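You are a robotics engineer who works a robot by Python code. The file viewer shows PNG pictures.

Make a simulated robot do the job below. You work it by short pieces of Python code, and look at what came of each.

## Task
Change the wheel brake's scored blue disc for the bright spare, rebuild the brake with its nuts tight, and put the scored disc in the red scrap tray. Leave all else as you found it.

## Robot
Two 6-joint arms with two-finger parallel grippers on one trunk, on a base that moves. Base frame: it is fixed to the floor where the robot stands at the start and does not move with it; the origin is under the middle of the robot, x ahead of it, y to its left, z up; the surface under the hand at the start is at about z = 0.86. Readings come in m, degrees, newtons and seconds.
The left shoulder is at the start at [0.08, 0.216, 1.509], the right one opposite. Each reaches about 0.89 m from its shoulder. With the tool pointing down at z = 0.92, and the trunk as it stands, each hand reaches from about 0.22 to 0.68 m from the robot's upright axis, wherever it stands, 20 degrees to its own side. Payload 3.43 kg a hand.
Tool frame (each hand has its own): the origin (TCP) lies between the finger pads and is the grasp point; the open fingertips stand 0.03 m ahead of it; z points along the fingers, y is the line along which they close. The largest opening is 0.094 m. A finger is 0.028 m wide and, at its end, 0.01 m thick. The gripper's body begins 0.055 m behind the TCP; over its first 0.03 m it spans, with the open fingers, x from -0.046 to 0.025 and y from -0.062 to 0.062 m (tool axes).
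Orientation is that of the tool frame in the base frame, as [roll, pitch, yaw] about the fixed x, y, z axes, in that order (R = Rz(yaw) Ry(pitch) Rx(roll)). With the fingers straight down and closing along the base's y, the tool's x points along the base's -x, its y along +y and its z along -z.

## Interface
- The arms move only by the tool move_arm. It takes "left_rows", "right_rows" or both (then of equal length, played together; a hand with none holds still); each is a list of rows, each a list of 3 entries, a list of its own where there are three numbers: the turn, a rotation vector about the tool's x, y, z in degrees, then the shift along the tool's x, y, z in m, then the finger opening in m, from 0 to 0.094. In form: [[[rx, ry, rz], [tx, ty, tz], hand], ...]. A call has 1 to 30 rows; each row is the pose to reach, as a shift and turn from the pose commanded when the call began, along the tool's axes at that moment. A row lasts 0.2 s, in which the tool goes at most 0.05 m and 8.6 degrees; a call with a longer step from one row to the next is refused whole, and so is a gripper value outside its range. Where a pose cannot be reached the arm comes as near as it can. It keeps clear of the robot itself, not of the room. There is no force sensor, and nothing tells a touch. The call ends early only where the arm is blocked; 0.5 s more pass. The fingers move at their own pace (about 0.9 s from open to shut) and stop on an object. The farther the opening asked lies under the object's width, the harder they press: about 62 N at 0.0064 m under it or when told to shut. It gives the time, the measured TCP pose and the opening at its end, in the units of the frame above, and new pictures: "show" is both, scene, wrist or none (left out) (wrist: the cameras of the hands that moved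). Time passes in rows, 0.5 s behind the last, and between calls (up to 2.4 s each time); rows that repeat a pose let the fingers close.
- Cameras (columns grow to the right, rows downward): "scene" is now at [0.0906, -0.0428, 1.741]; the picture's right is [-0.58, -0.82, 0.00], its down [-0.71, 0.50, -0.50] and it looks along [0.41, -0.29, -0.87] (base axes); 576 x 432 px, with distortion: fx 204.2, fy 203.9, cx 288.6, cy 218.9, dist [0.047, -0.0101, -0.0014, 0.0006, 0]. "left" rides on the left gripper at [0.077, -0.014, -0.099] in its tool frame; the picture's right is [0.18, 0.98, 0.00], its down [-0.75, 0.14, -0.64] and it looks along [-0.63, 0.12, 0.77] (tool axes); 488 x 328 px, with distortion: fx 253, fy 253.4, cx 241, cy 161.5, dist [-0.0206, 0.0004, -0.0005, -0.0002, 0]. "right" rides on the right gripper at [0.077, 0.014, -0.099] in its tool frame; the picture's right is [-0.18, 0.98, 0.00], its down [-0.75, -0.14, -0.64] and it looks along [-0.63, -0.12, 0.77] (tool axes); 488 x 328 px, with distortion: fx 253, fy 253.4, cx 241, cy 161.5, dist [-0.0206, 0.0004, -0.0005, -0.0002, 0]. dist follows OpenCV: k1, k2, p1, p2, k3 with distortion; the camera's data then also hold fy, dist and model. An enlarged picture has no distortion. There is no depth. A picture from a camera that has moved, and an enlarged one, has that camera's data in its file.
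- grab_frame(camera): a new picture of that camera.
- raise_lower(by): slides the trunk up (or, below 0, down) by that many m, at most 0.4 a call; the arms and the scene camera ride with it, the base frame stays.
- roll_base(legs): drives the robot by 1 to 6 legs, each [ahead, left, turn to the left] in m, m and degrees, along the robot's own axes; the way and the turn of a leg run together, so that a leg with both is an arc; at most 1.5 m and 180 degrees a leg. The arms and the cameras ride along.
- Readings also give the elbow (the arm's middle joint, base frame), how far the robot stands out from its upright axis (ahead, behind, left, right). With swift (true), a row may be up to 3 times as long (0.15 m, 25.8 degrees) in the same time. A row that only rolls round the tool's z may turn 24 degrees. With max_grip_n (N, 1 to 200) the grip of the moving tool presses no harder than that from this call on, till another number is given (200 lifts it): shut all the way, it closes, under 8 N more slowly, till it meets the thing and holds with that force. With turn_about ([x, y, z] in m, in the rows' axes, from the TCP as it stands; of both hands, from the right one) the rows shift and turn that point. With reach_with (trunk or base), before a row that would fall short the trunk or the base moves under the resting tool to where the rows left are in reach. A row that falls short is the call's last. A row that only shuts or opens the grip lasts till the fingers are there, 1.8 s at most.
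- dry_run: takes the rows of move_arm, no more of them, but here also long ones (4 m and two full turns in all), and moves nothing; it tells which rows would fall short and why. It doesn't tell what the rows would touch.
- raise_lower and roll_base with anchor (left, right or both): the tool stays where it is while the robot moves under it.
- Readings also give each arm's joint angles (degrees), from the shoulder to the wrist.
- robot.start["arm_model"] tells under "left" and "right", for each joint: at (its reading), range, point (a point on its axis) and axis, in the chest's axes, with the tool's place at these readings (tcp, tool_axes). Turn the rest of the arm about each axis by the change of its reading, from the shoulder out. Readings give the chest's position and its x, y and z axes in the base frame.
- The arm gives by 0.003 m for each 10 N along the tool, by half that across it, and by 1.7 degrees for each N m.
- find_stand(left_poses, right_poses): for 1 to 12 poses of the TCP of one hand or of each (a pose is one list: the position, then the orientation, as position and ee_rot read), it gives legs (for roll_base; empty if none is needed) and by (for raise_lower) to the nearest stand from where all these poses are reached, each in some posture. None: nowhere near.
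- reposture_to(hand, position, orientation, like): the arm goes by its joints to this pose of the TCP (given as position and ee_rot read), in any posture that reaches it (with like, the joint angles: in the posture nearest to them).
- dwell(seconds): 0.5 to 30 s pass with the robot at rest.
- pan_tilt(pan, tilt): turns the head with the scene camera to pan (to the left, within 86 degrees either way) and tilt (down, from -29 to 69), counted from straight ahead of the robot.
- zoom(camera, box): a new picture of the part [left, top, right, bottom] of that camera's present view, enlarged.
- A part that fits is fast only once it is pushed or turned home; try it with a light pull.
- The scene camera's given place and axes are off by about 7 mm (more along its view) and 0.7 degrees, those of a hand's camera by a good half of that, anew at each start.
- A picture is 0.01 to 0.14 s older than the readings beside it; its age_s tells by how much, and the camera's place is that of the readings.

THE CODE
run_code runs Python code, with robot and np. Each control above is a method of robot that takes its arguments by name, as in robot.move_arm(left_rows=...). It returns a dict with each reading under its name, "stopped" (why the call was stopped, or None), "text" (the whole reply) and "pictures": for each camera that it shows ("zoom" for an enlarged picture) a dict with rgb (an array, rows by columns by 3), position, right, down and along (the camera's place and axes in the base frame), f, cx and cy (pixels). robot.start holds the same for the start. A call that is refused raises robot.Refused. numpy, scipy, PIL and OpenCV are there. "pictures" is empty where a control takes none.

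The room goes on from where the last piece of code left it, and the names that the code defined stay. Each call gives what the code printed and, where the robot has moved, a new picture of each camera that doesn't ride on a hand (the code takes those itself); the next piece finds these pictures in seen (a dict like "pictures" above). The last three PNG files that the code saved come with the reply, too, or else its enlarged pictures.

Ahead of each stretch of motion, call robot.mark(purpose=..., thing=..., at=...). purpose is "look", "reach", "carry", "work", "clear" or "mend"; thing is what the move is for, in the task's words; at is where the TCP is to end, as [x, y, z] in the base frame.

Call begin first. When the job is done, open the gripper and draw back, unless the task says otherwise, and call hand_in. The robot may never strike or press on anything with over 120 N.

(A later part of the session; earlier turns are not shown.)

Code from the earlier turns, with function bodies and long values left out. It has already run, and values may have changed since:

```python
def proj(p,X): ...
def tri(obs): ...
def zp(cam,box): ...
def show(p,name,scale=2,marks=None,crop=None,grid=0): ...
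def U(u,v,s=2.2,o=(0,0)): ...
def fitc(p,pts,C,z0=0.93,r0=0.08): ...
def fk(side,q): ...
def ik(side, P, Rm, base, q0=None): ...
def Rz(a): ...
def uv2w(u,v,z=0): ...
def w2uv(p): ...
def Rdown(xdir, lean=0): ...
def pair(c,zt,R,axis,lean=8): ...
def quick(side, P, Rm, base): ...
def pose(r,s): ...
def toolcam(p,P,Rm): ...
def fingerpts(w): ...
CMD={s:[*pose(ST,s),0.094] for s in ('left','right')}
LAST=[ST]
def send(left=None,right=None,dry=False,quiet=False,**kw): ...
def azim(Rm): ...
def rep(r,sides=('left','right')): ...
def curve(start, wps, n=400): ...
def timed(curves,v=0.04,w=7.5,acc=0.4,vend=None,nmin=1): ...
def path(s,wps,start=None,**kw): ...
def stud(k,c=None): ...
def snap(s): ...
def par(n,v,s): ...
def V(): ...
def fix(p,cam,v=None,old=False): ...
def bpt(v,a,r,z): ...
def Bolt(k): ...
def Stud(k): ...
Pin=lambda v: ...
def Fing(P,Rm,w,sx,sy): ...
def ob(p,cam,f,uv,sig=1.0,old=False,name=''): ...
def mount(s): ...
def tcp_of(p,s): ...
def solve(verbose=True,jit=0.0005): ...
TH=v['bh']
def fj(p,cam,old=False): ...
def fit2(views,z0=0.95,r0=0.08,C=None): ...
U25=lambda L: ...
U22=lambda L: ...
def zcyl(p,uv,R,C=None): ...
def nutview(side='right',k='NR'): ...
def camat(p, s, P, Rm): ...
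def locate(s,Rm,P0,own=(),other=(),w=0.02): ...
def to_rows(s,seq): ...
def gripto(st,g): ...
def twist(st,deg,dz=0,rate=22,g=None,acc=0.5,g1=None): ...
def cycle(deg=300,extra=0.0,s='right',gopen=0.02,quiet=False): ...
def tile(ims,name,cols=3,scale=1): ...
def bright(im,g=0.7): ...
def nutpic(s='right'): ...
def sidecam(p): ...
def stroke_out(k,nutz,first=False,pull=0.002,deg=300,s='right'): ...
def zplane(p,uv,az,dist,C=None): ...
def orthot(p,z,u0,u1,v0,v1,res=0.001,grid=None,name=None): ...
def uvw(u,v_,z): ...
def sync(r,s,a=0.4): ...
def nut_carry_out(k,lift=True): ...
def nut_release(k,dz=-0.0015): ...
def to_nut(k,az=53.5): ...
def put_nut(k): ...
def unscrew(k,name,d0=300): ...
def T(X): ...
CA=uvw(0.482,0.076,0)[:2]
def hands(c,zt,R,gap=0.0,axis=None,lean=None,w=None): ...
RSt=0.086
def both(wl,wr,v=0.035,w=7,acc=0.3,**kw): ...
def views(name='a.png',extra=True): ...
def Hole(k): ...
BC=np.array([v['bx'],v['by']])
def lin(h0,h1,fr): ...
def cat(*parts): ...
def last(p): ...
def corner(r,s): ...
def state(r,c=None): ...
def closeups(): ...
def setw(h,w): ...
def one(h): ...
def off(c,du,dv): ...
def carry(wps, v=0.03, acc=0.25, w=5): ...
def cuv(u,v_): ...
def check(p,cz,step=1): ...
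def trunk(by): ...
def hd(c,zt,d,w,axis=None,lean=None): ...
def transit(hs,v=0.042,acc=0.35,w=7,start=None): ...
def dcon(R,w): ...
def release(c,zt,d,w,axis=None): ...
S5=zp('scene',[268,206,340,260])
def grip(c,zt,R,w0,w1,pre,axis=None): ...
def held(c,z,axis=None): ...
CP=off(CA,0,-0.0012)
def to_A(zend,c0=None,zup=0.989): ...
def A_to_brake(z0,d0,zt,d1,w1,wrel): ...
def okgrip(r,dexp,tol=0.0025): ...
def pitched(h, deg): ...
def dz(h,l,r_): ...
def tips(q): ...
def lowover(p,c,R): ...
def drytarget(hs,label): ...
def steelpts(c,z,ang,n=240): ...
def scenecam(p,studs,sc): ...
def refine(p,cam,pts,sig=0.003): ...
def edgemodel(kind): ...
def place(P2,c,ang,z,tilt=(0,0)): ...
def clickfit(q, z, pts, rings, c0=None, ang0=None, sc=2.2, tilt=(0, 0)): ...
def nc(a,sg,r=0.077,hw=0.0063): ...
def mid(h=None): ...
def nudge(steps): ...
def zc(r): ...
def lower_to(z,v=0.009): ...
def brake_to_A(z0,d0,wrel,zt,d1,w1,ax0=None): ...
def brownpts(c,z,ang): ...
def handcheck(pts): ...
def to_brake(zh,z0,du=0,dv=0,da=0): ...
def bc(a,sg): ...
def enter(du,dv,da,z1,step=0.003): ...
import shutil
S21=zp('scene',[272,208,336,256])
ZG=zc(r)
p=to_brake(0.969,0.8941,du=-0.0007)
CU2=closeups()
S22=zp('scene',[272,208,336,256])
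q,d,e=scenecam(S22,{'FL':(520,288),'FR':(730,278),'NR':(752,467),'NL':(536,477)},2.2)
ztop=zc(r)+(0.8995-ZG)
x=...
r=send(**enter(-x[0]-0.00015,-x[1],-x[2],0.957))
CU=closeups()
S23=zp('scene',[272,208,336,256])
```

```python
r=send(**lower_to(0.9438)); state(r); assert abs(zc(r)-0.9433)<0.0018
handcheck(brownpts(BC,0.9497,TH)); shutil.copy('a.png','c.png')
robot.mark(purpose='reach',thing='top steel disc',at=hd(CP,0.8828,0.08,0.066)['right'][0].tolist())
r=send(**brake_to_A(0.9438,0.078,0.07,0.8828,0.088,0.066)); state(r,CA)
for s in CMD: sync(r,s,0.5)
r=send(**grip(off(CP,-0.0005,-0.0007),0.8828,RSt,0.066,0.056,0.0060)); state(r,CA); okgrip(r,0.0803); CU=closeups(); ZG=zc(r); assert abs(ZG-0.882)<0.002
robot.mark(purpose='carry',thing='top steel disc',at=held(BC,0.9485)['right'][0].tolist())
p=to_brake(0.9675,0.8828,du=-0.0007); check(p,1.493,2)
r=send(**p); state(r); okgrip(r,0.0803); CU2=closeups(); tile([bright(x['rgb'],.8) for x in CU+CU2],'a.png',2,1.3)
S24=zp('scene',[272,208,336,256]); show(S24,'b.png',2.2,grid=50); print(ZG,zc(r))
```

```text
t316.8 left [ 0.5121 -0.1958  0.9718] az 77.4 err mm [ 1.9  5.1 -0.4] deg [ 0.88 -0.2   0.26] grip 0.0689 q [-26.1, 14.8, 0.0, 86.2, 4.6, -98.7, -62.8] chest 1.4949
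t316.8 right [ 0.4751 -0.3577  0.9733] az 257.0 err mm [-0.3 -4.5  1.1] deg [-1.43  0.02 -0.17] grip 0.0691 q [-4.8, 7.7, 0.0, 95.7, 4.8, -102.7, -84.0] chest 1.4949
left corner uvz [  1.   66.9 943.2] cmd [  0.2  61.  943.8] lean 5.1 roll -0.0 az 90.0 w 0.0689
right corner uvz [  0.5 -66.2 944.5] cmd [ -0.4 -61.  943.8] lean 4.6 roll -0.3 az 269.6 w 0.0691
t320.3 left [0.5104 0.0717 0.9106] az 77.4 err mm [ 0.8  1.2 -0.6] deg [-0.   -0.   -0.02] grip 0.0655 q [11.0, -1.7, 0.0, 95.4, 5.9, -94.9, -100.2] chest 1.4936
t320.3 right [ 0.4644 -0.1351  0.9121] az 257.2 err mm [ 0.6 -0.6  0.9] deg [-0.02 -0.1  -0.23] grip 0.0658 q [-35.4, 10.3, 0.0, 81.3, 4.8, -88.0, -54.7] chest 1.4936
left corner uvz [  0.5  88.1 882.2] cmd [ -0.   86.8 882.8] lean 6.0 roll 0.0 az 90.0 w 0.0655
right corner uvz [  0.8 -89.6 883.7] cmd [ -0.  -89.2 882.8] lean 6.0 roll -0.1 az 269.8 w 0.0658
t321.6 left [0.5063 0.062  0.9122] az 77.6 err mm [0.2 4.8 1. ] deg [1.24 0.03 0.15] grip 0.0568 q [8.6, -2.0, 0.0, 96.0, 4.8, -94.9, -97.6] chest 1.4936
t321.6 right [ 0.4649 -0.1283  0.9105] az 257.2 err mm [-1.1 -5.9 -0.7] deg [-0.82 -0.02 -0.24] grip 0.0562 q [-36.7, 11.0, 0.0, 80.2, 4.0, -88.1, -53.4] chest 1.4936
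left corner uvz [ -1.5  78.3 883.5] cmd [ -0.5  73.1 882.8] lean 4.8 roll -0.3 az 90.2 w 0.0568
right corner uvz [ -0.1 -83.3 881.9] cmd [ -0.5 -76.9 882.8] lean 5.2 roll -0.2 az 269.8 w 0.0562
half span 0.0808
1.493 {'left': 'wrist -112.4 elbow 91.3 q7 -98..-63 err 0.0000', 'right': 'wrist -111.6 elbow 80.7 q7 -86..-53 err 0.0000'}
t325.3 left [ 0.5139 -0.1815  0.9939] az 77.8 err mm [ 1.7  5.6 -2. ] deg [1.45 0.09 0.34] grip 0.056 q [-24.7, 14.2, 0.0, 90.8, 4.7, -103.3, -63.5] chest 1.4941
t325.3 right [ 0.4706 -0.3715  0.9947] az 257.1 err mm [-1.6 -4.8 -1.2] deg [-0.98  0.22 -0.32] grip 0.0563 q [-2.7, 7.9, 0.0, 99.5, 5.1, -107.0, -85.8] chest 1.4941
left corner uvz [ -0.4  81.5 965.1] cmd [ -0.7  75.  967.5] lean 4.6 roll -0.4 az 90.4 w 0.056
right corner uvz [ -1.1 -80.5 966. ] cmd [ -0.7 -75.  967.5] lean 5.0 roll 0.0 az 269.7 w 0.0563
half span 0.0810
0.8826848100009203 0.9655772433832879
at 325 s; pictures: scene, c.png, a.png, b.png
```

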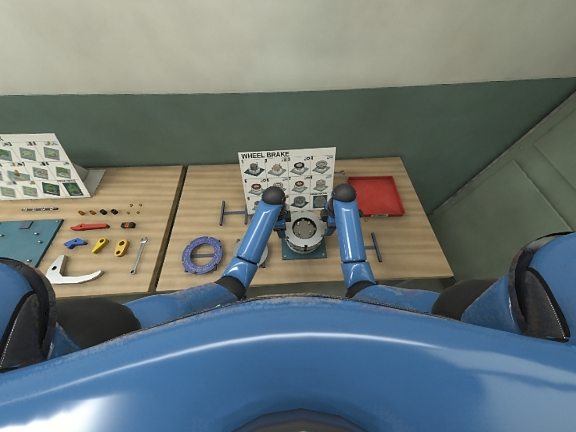

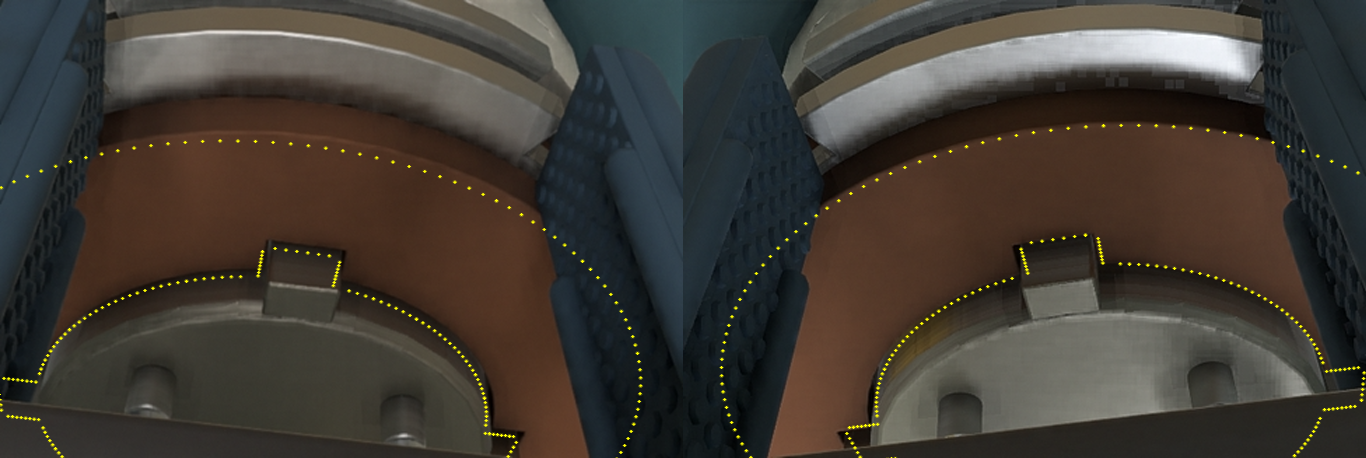

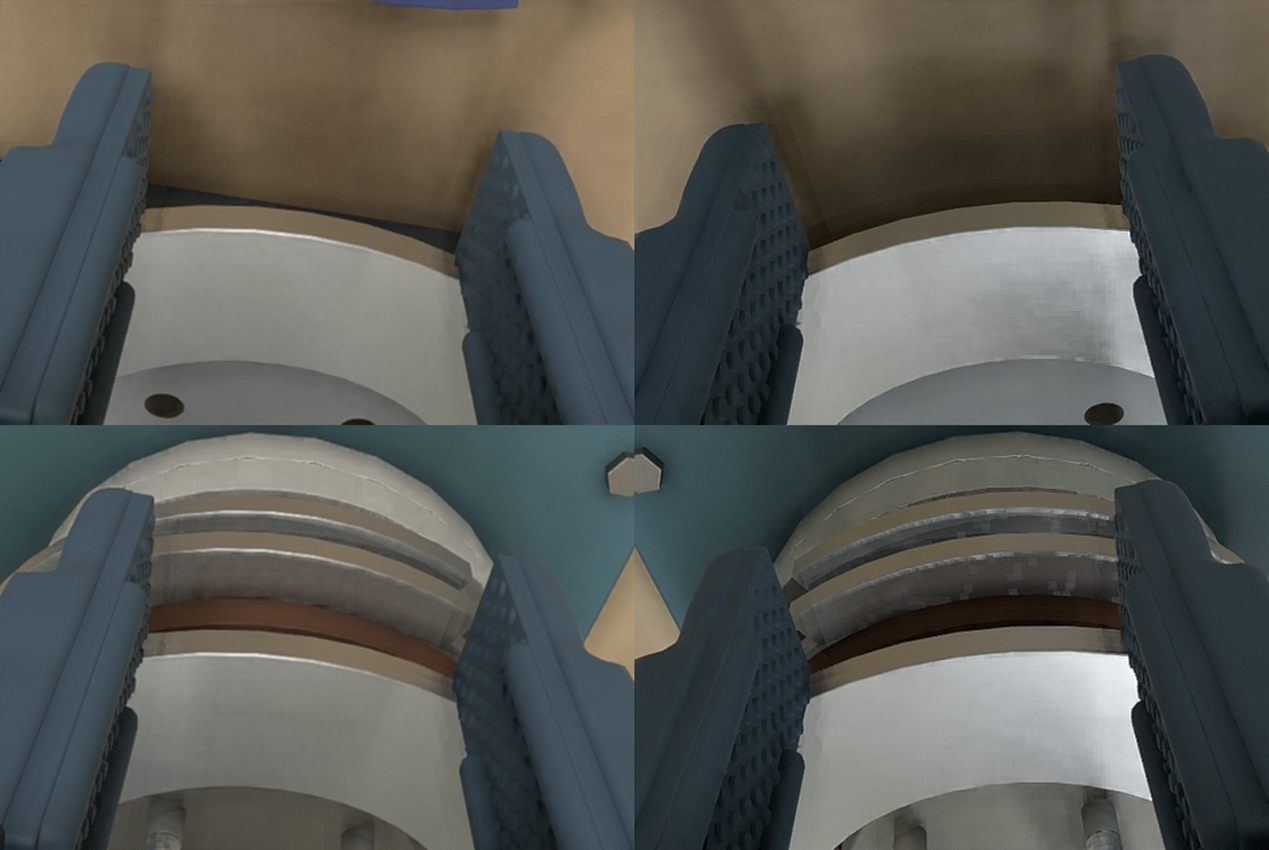

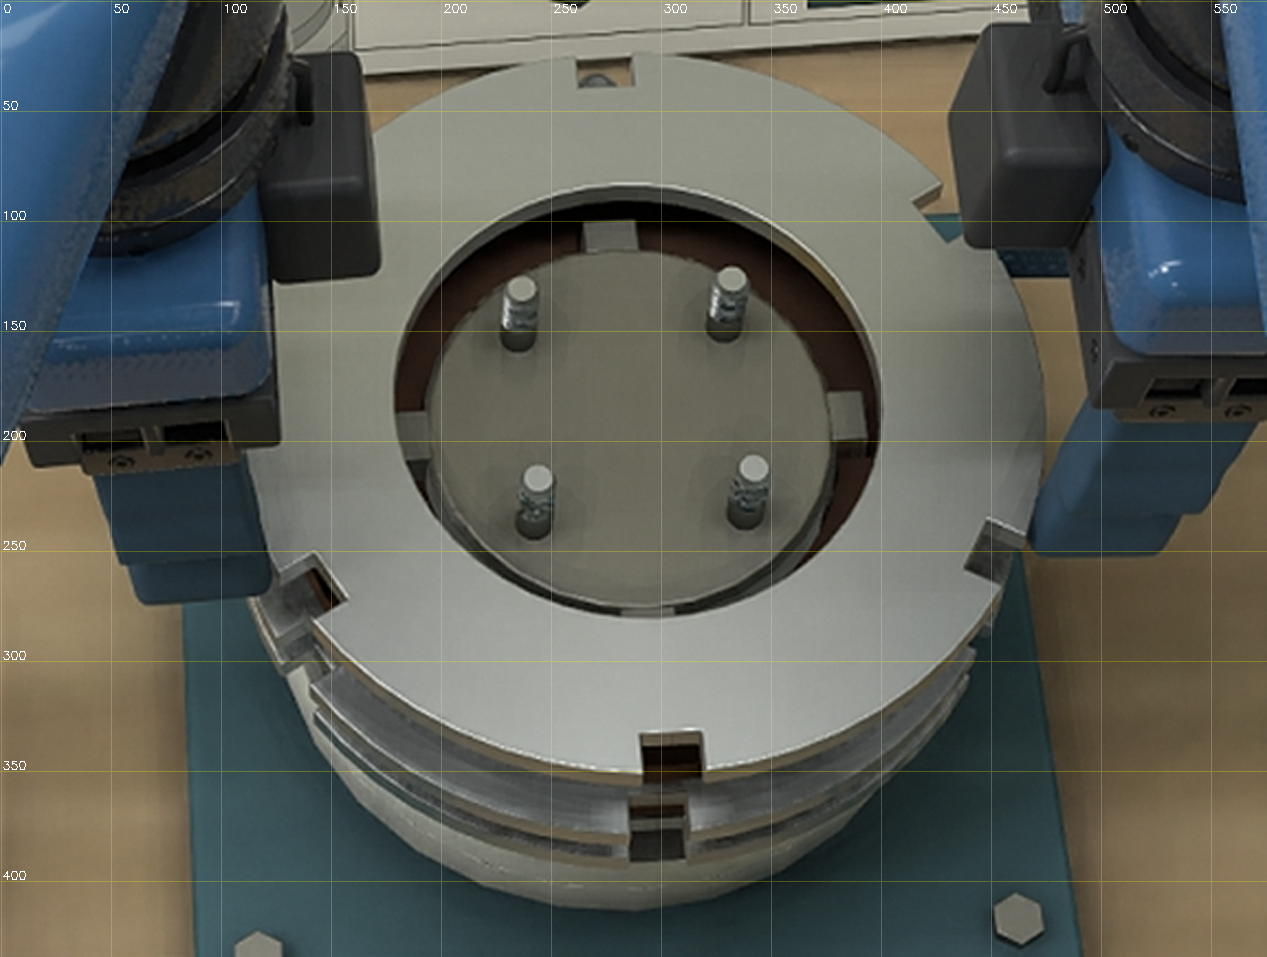

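```python
q,d,e=scenecam(S24,{'FL':(522,288),'FR':(732,278),'NR':(754,467),'NL':(538,477)},2.2); print(d,e)
ztop=zc(r)+(0.8901-ZG)
x=clickfit(q,ztop,[(nc(0,1),(577,88)),(nc(0,-1),(634,86)),(nc(180,-1),(639,733)),(nc(180,1),(702,731)),(nc(120,-1),(315,552)),(nc(120,1),(348,600)),(nc(-60,1),(912,203)),(nc(-60,-1),(947,242)),(nc(-120,1),(987,519)),(nc(-120,-1),(964,568))],[(0.052,(393,392)),(0.052,(883,405)),(0.052,(652,618)),(0.052,(620,183))])
assert abs(x[0])<0.002 and abs(x[1])<0.002 and abs(x[2])<1.5
r=send(**enter(-x[0]-0.0001,-x[1],-x[2],0.954)); state(r); CU=closeups(); S25=zp('scene',[272,208,336,256]); show(S25,'b.png',2.2)
```

```text
[-1.3  0.8  2.2] [-0.1 -0.2 -0.  -0.1 -0.   0.   0.1  0.2]
du -0.45 dv -0.74 mm, turn -0.07 deg [ 0.7 -0.1  0.4 -0.4  0.8  0.   0.2 -0.5  1.4 -0.2  1.4 -0.9 -1.2 -0.3 -1.2  1.1 -1.2  0.3 -1.3  0.3  0.2  0.2 -0.6  0.3]
t326.8 left [ 0.5128 -0.1819  0.9798] az 78.1 err mm [ 0.2  4.5 -2.6] deg [1.47 0.19 0.57] grip 0.056 q [-24.7, 13.8, 0.0, 88.9, 4.4, -101.1, -63.5] chest 1.4941
t326.8 right [ 0.4724 -0.371   0.9794] az 257.2 err mm [-0.4 -4.9 -3. ] deg [-1.37  0.31 -0.28] grip 0.0563 q [-2.9, 7.6, 0.0, 97.2, 4.8, -104.5, -86.0] chest 1.4941
left corner uvz [ -1.4  80.8 951. ] cmd [ -0.4  75.7 954. ] lean 4.6 roll -0.5 az 90.7 w 0.056
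right corner uvz [  0.5 -79.8 950.6] cmd [ -0.3 -74.2 954. ] lean 4.6 roll 0.0 az 269.8 w 0.0563
at 327 s; pictures: scene, a.png, b.png
```

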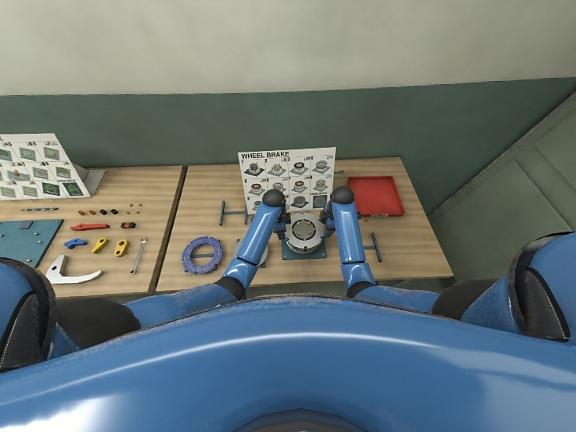

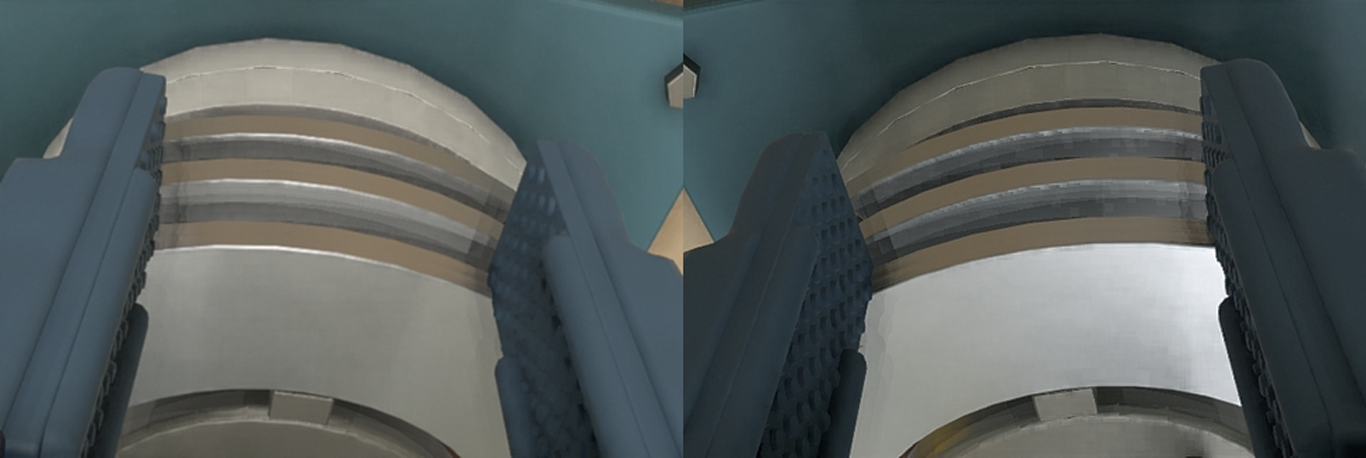

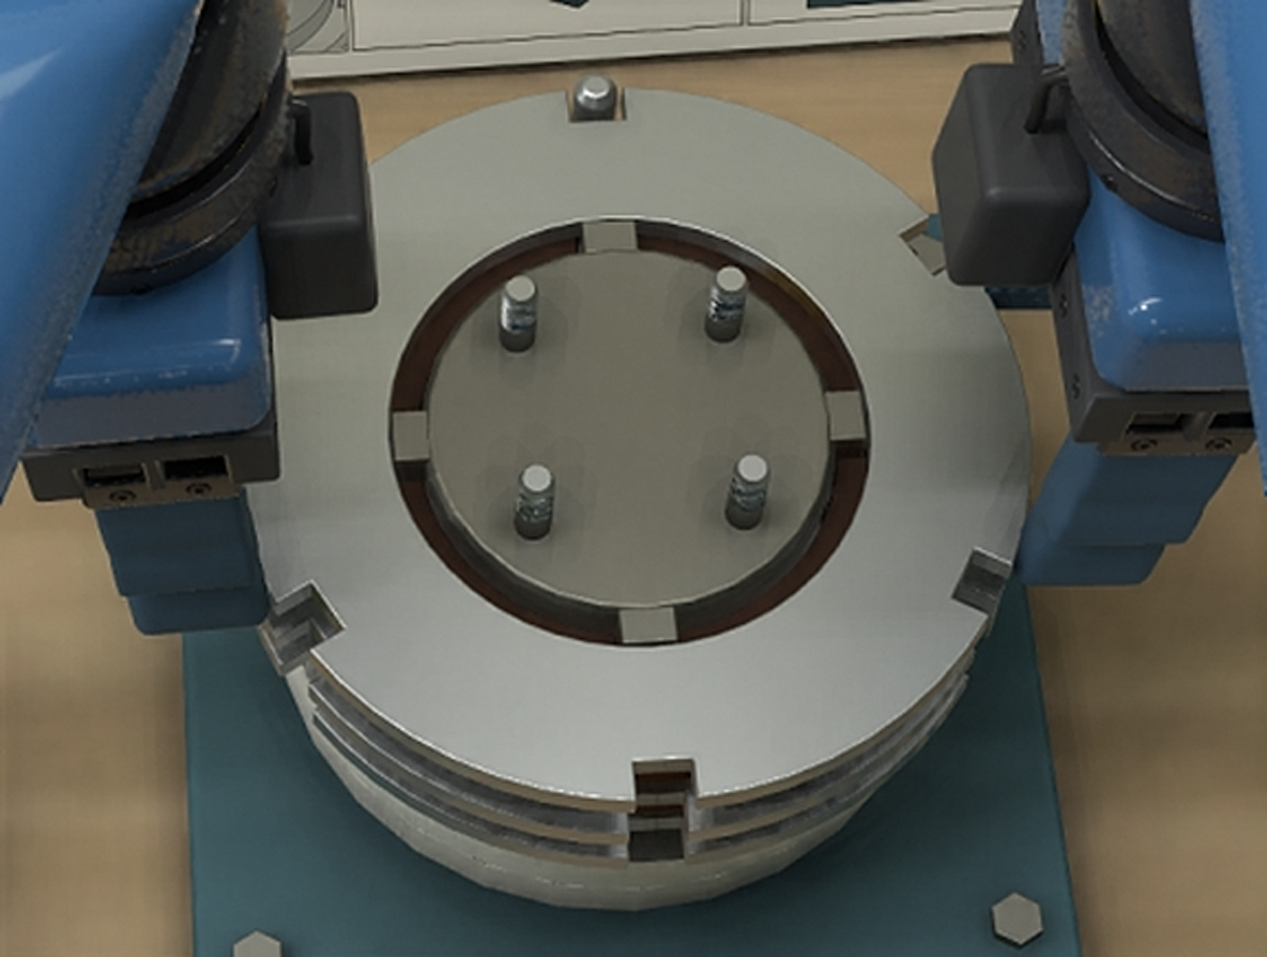

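```python
r=send(**lower_to(0.949)); state(r); assert abs(zc(r)-0.9487)<0.0018
handcheck(steelpts(BC,0.956,TH)); shutil.copy('a.png','c.png')
robot.mark(purpose='reach',thing='top plate',at=hd(CP,0.8768,0.066,0.08)['right'][0].tolist())
r=send(**brake_to_A(0.949,0.091,0.058,0.8772,0.078,0.08)); state(r,CA)
handcheck(place(edgemodel('plate')[0],CP,TH,0.8837)); S26=zp('scene',[205,205,340,286]); show(S26,'b.png',2)
```

```text
t327.6 left [ 0.5132 -0.1823  0.9784] az 77.9 err mm [0.6 4.1 1. ] deg [ 1.17 -0.26  0.42] grip 0.056 q [-24.6, 13.7, 0.0, 88.7, 4.5, -100.2, -63.7] chest 1.4942
t327.6 right [ 0.4718 -0.3713  0.9776] az 257.3 err mm [-1.  -5.2  0.2] deg [-1.26 -0.13 -0.22] grip 0.0563 q [-2.9, 7.5, 0.0, 96.8, 4.8, -103.7, -86.1] chest 1.4942
left corner uvz [ -0.7  80.4 949.7] cmd [ -0.4  75.7 949. ] lean 4.8 roll 0.0 az 90.5 w 0.056
right corner uvz [  0.2 -80.1 948.9] cmd [ -0.3 -74.2 949. ] lean 4.8 roll -0.4 az 269.9 w 0.0563
t331.1 left [0.5069 0.0615 0.9068] az 77.4 err mm [-0.5  0.7  1.2] deg [-0.12 -0.08 -0.01] grip 0.0797 q [9.4, -2.0, 0.0, 95.0, 6.1, -93.9, -98.6] chest 1.4931
t331.1 right [ 0.4653 -0.1251  0.9052] az 257.3 err mm [-0.7 -0.3 -0.4] deg [ 0.    0.   -0.12] grip 0.0801 q [-36.7, 11.4, 0.0, 78.9, 4.8, -86.7, -53.6] chest 1.4931
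left corner uvz [ -0.6  77.3 878.5] cmd [  0.   76.8 877.2] lean 6.1 roll 0.1 az 90.0 w 0.0797
right corner uvz [ -0.6 -79.7 876.8] cmd [ -0.  -79.2 877.2] lean 6.0 roll 0.0 az 269.9 w 0.0801
at 331 s; pictures: scene, c.png, a.png, b.png
```

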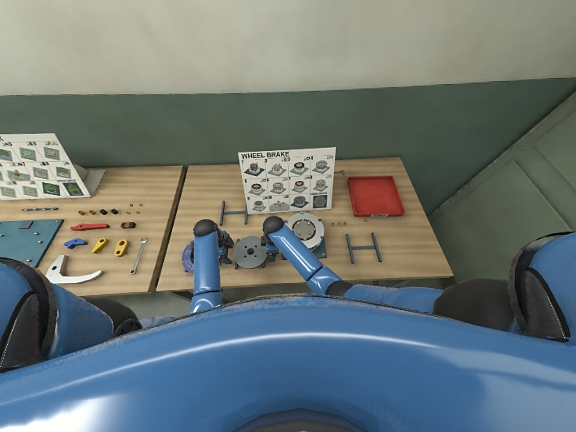

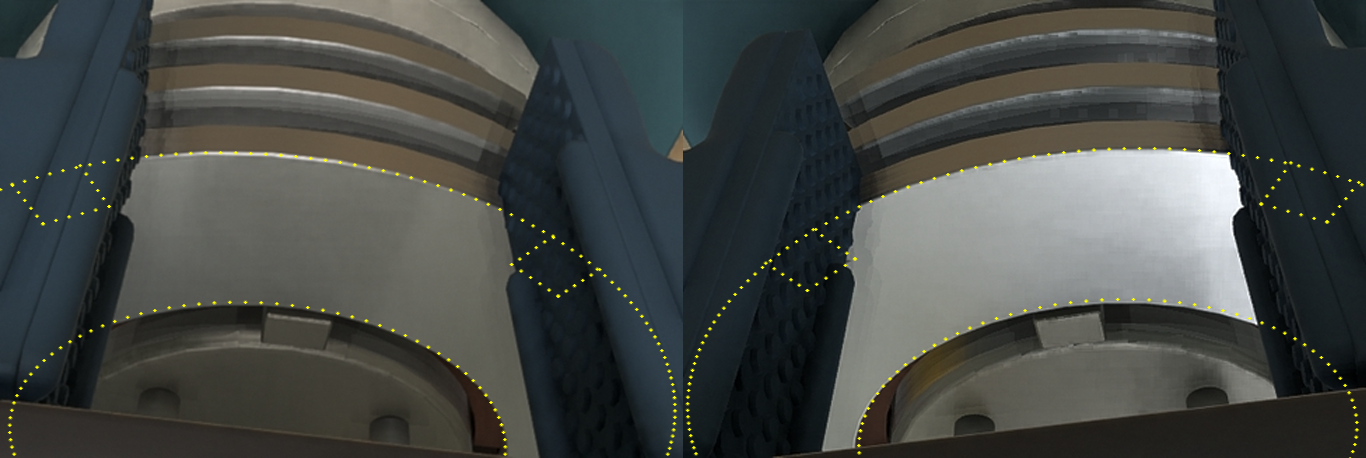

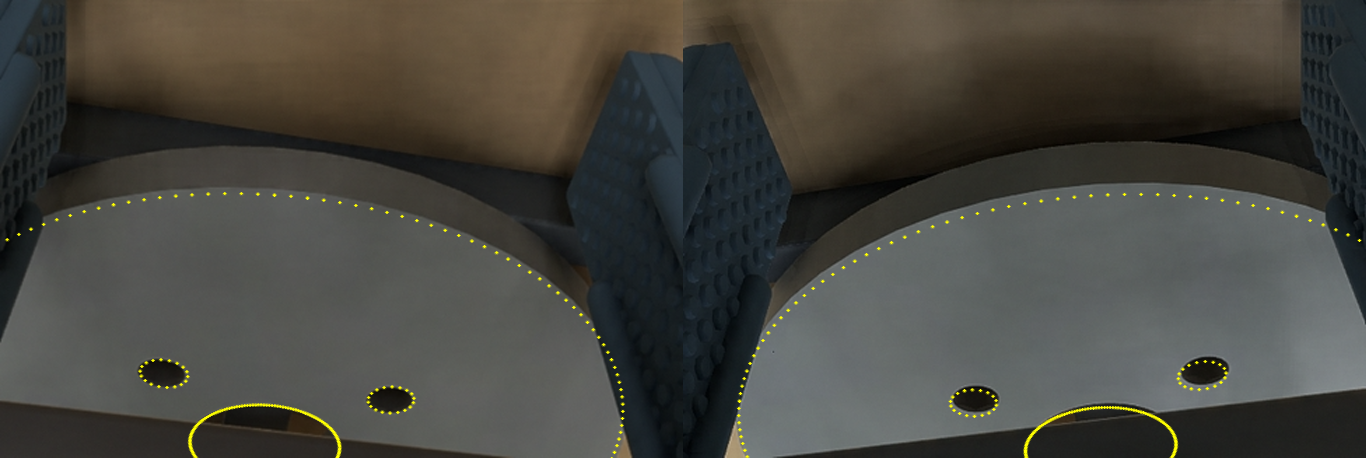

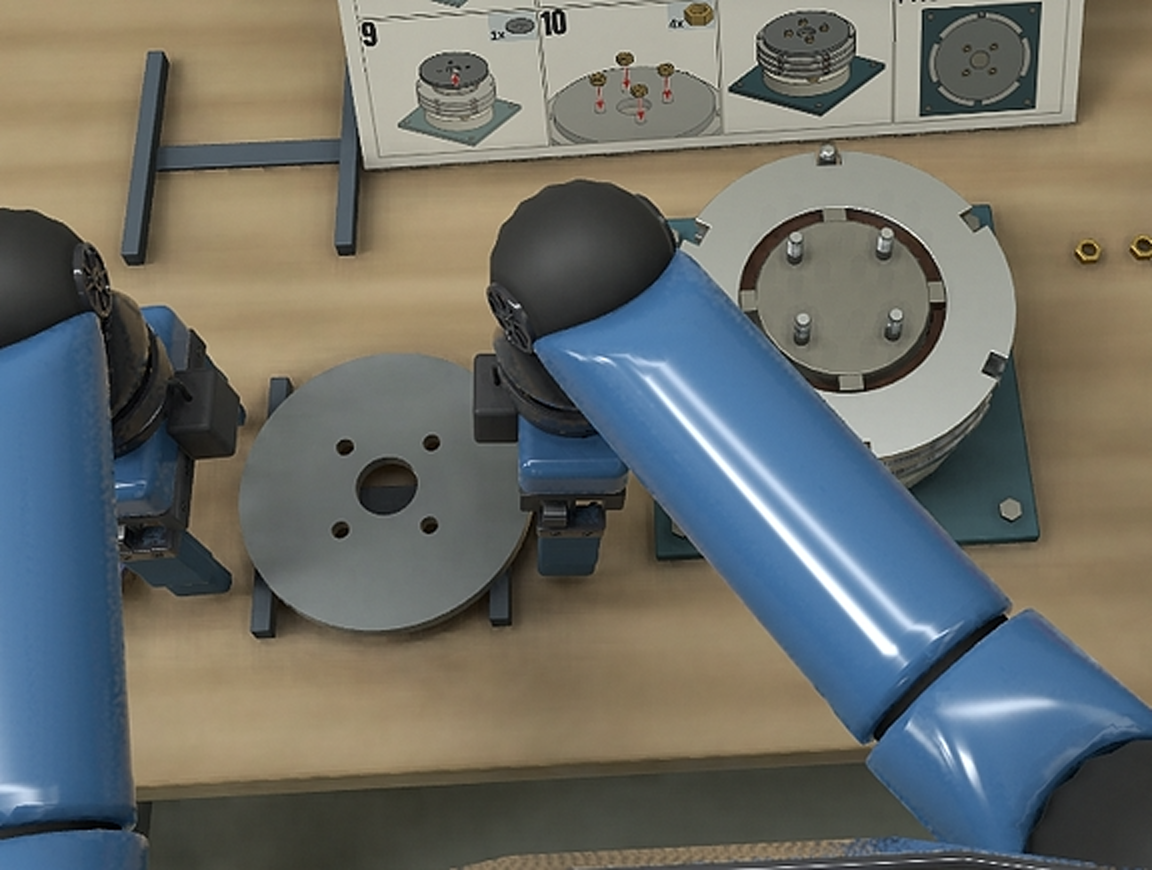

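```python
for s in CMD: sync(r,s,0.5)
r=send(**grip(off(CP,-0.0002,-0.0004),0.8765,0.075,0.082,0.068,0.0062)); state(r,CA); okgrip(r,0.066); CU=closeups(); ZG=zc(r); assert abs(ZG-0.8755)<0.002
robot.mark(purpose='carry',thing='top plate',at=held(BC,0.962)['right'][0].tolist())
c=off(BC,-0.0005,0)
p=carry([(CP,0.90,None),(cuv(0.495,0.069),0.95,None),(cuv(0.534,0.015),0.997,None),(cuv(0.544,-0.12),0.9995,TH),(c,0.9955,TH),(c,0.9905,TH)],acc=0.2); check(p,1.493,2)
r=send(**p); state(r); okgrip(r,0.066); CU2=closeups(); tile([bright(x['rgb'],.8) for x in CU+CU2],'a.png',2,1.3)
S27=zp('scene',[268,206,340,260]); show(S27,'b.png',2.2,grid=50); print(ZG,zc(r))
```

```text
t332.9 left [0.5034 0.0467 0.9037] az 77.8 err mm [ 0.1  3.7 -1.2] deg [ 0.86 -0.29  0.39] grip 0.0693 q [6.4, -2.2, 0.0, 95.0, 5.0, -93.2, -95.6] chest 1.4931
t332.9 right [ 0.4684 -0.1146  0.9034] az 257.1 err mm [-1.2 -6.9 -1.5] deg [-1.16  0.77 -0.27] grip 0.0701 q [-38.2, 13.2, 0.0, 75.9, 4.0, -86.6, -52.0] chest 1.4931
left corner uvz [ -0.7  62.6 875.1] cmd [ -0.2  58.5 876.5] lean 5.1 roll 0.1 az 90.4 w 0.0693
right corner uvz [ -0.1 -69.4 874.6] cmd [ -0.2 -61.7 876.5] lean 4.7 roll 0.5 az 269.7 w 0.0701
half span 0.0660
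1.493 {'left': 'wrist -112.1 elbow 93.2 q7 -96..-62 err 0.0000', 'right': 'wrist -111.9 elbow 76.8 q7 -83..-51 err 0.0000'}
t336.6 left [ 0.511  -0.1975  1.0164] az 77.8 err mm [ 1.8  4.1 -2.5] deg [1.59 0.26 0.33] grip 0.0696 q [-26.4, 16.2, 0.0, 92.1, 4.6, -106.6, -61.6] chest 1.4943
t336.6 right [ 0.4745 -0.3584  1.0173] az 256.9 err mm [-1.1 -6.1 -1.6] deg [-1.15  0.36 -0.51] grip 0.0692 q [-4.6, 8.9, 0.0, 102.2, 5.1, -110.6, -83.4] chest 1.4943
left corner uvz [  0.1  65.3 987.6] cmd [ -0.5  60.1 990.5] lean 4.5 roll -0.6 az 90.4 w 0.0696
right corner uvz [ -0.1 -66.9 988.6] cmd [ -0.5 -60.1 990.5] lean 4.8 roll 0.1 az 269.5 w 0.0692
half span 0.0661
0.8748562448443642 0.9880846483690062
at 337 s; pictures: scene, a.png, b.png
```

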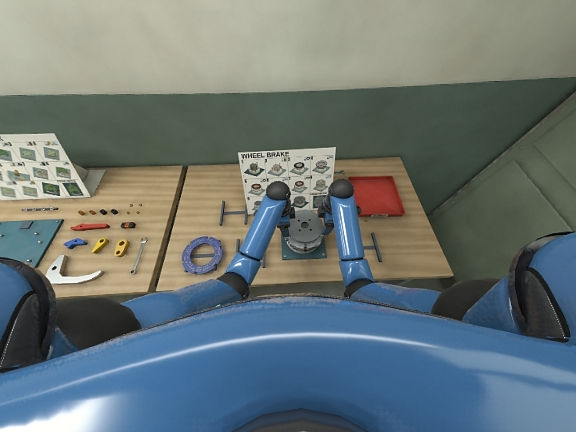

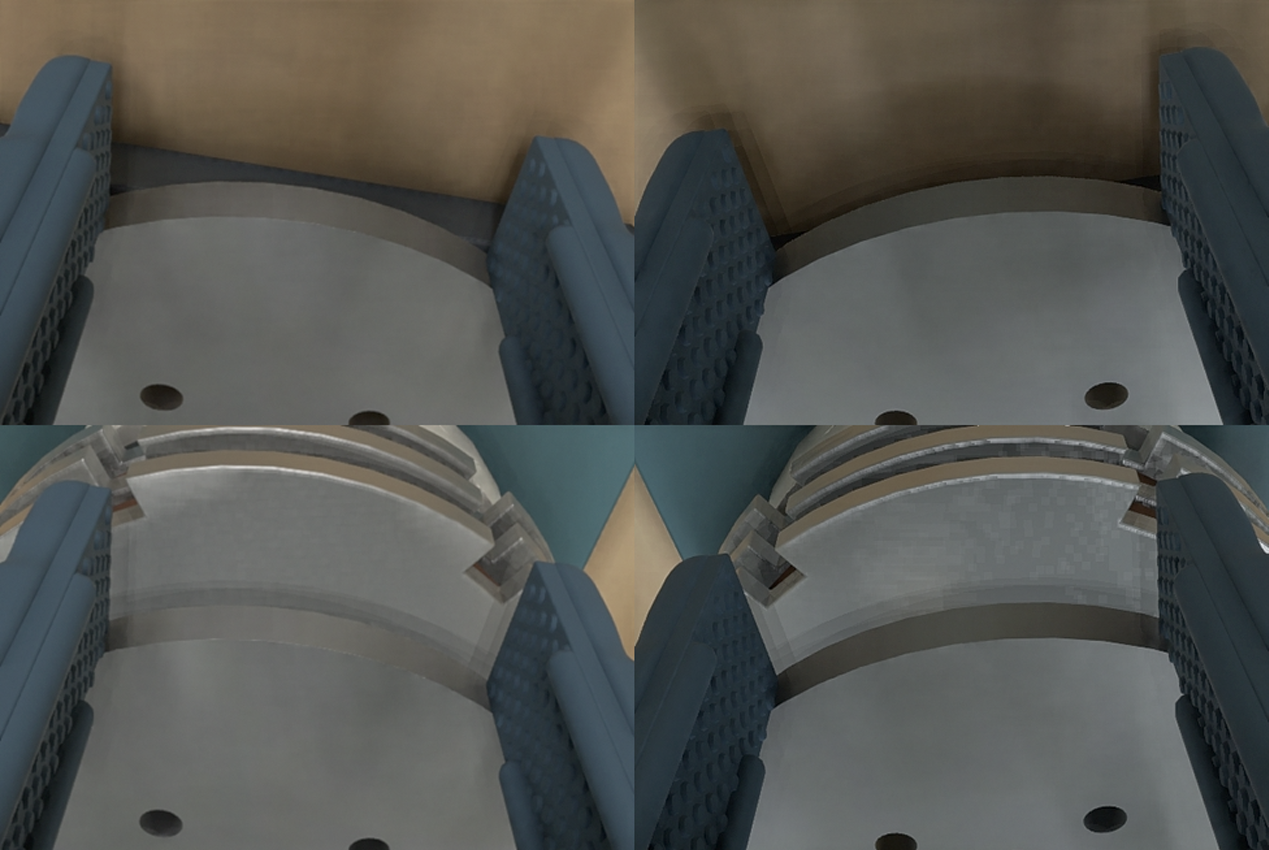

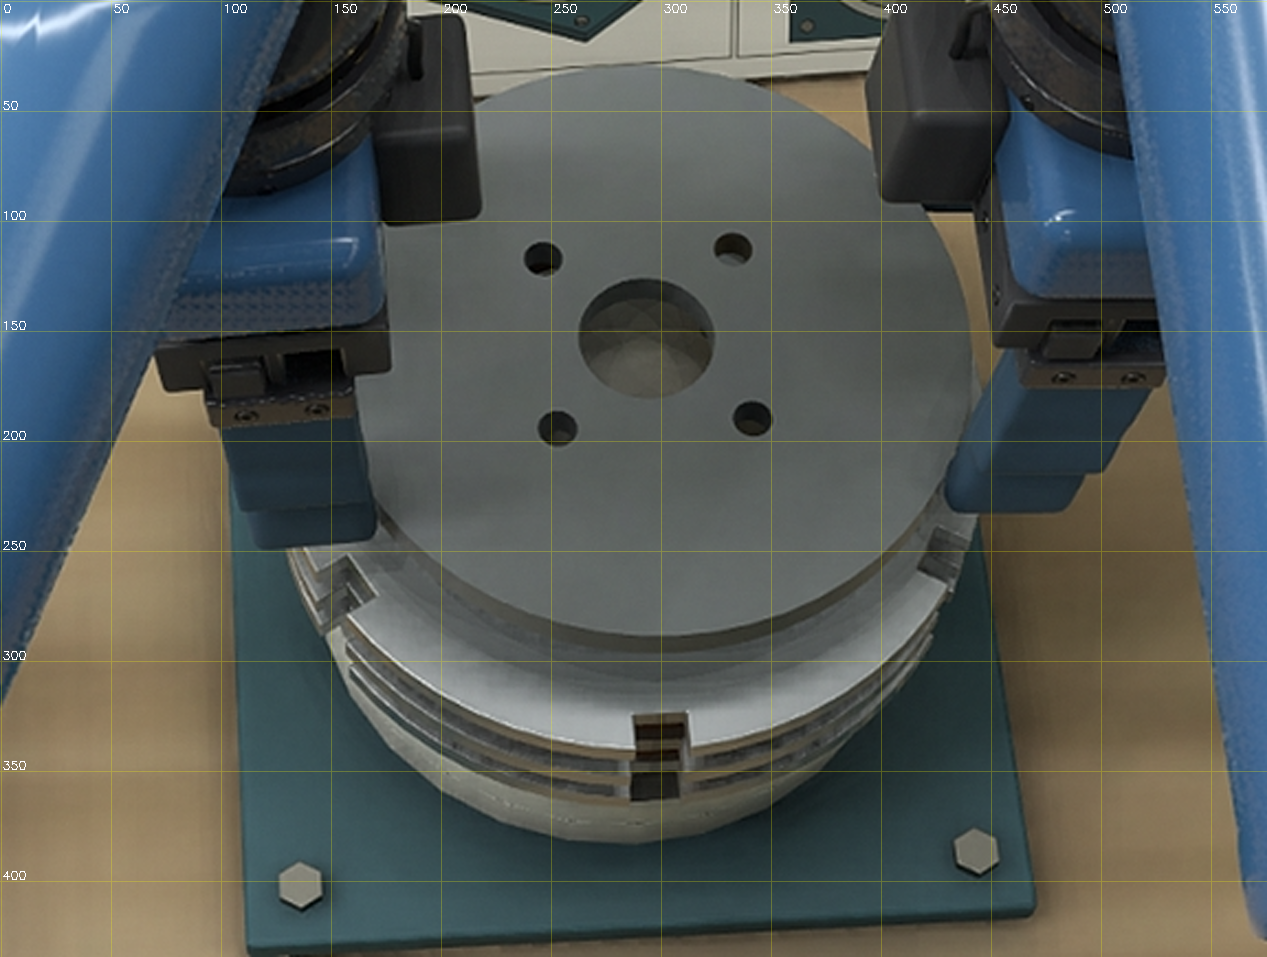

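```python
v=V(); r=LAST[0]; state(r); print(zc(r))
q,d,res=refine(S27,'scene',[(Bolt('NL')(v),U(300,884)),(Bolt('NR')(v),U(976,849))]); print(d,res)
zt=zc(r)+0.0088
hp=lambda a:0.032*np.array([np.cos(np.radians(a)),np.sin(np.radians(a))])
x=clickfit(q,zt,[(hp(45),(543,258)),(hp(-45),(733,249)),(hp(-135),(752,418)),(hp(135),(558,428))],[])
for k in ('FL','FR','NR','NL'): print(k,T(Stud(k)(v)-[*BC,0]),np.round((proj(q,Stud(k)(v))[0]+0.5)*2.2-0.5))
q5,d,res=refine(S5,'scene',[(Bolt('NL')(v),U(303,880)),(Bolt('NR')(v),U(979,846))]); print(d,res)
x5=clickfit(q5,v['zstud'],[(hp(45),(537,286)),(hp(-45),(725,277)),(hp(-135),(744,444)),(hp(135),(552,453))],[])
P2,N2=edgemodel('plate')
show(q,'a.png',2.2,marks=[(place(P2,off(BC,x[0],x[1]),TH+x[2],zt),(255,0,0))])
show(q,'b.png',2.2)
```

```text
left corner uvz [  0.1  65.3 987.6] cmd [ -0.5  60.1 990.5] lean 4.5 roll -0.6 az 90.4 w 0.0696
right corner uvz [ -0.1 -66.9 988.6] cmd [ -0.5 -60.1 990.5] lean 4.8 roll 0.1 az 269.5 w 0.0692
0.9880846483690062
[-0.2  0.1 -0.5] [ 0.  -0.1 -0.   0.1]
du 0.08 dv -1.46 mm, turn -0.05 deg [-0.4 -0.5  0.1 -0.4  0.6  0.6 -0.3  0.3]
FL [[0.0226 0.0226 0.9808]] [534. 290.]
FR [[ 0.0226 -0.0226  0.9808]] [721. 282.]
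NR [[-0.0226 -0.0226  0.9808]] [741. 450.]
NL [[-0.0226  0.0226  0.9808]] [548. 460.]
[-0.2  0.5  0.6] [-0.   0.1  0.  -0.1]
du 0.40 dv -0.12 mm, turn -0.05 deg [-0.  -0.6 -0.1 -0.5  0.2  0.5 -0.1  0.6]
at 337 s; pictures: a.png, b.png
```

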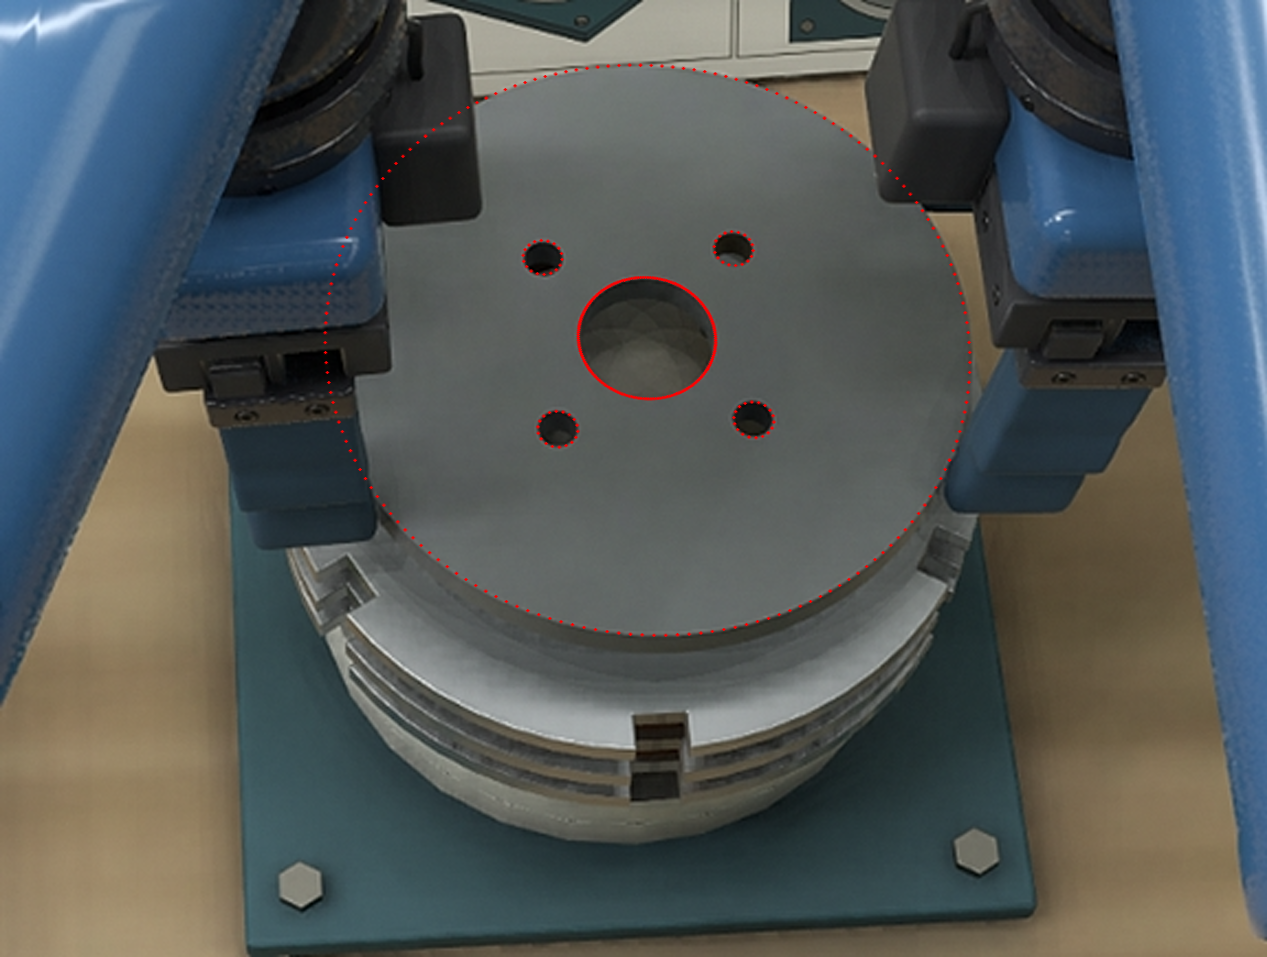

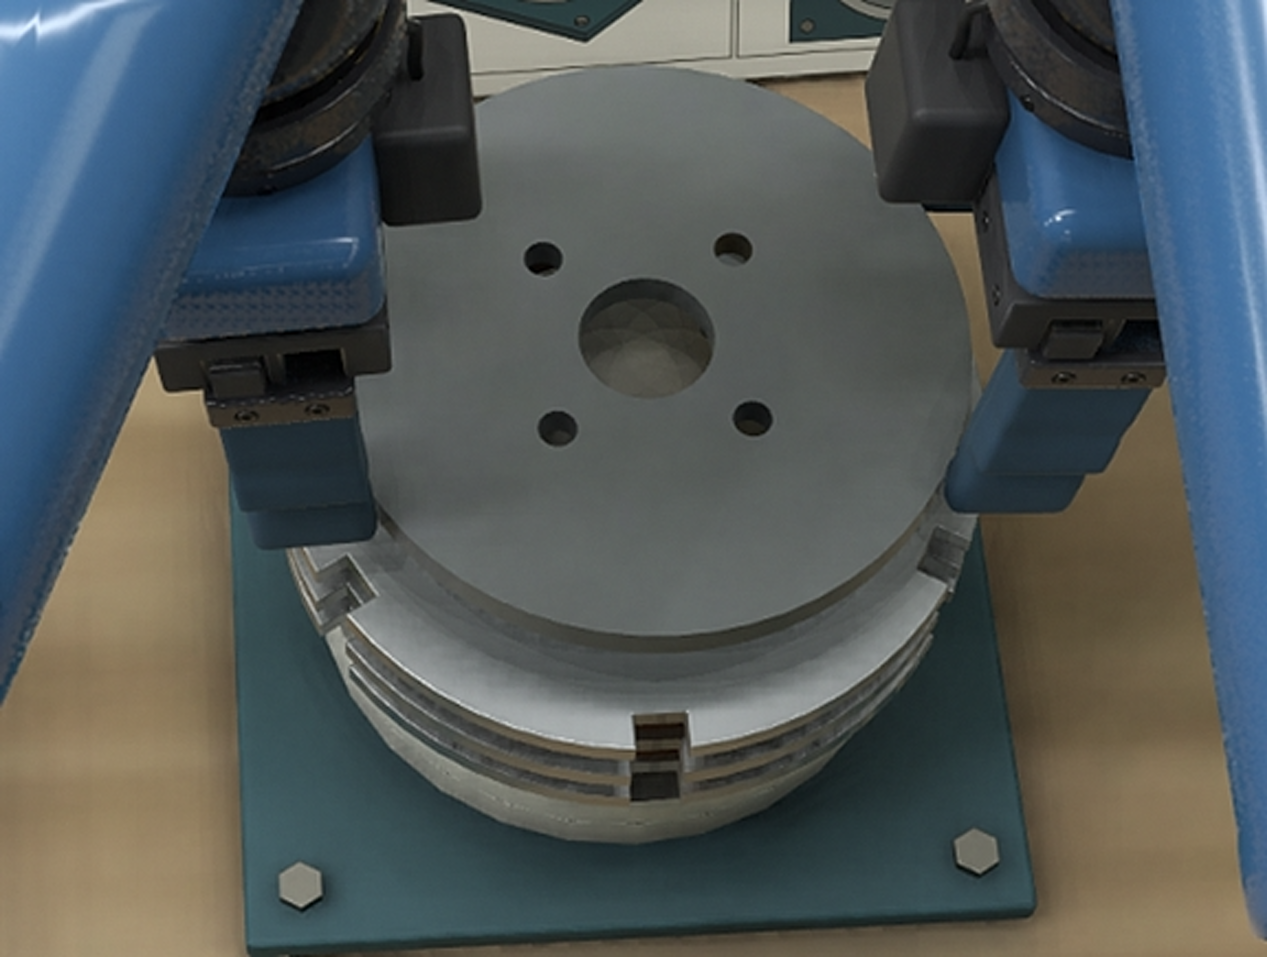

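```python
robot.mark(purpose='carry',thing='top plate',at=[float(BC[0]),float(BC[1]),0.99])
r=send(**enter(0.0002,0.0013,0,0.978)); state(r); print(zc(r))
S28=zp('scene',[268,206,340,260]); show(S28,'b.png',2.2)
l,rr=closeups()
```

```text
t337.9 left [ 0.5115 -0.1937  1.0034] az 77.8 err mm [ 1.8  6.7 -3. ] deg [1.64 0.46 0.31] grip 0.0696 q [-26.2, 15.6, 0.0, 90.8, 4.6, -104.8, -61.8] chest 1.4943
t337.9 right [ 0.4752 -0.3567  1.0047] az 257.1 err mm [-0.9 -5.6 -1.7] deg [-1.25  0.38 -0.31] grip 0.0692 q [-4.9, 8.5, 0.0, 100.5, 4.9, -108.6, -83.4] chest 1.4943
left corner uvz [ -0.3  69.1 974.6] cmd [ -0.3  61.4 978. ] lean 4.5 roll -0.8 az 90.4 w 0.0696
right corner uvz [  0.1 -65.2 975.9] cmd [ -0.3 -58.8 978. ] lean 4.7 roll 0.1 az 269.7 w 0.0692
0.9752709428242863
at 338 s; pictures: scene, b.png, a.png
```

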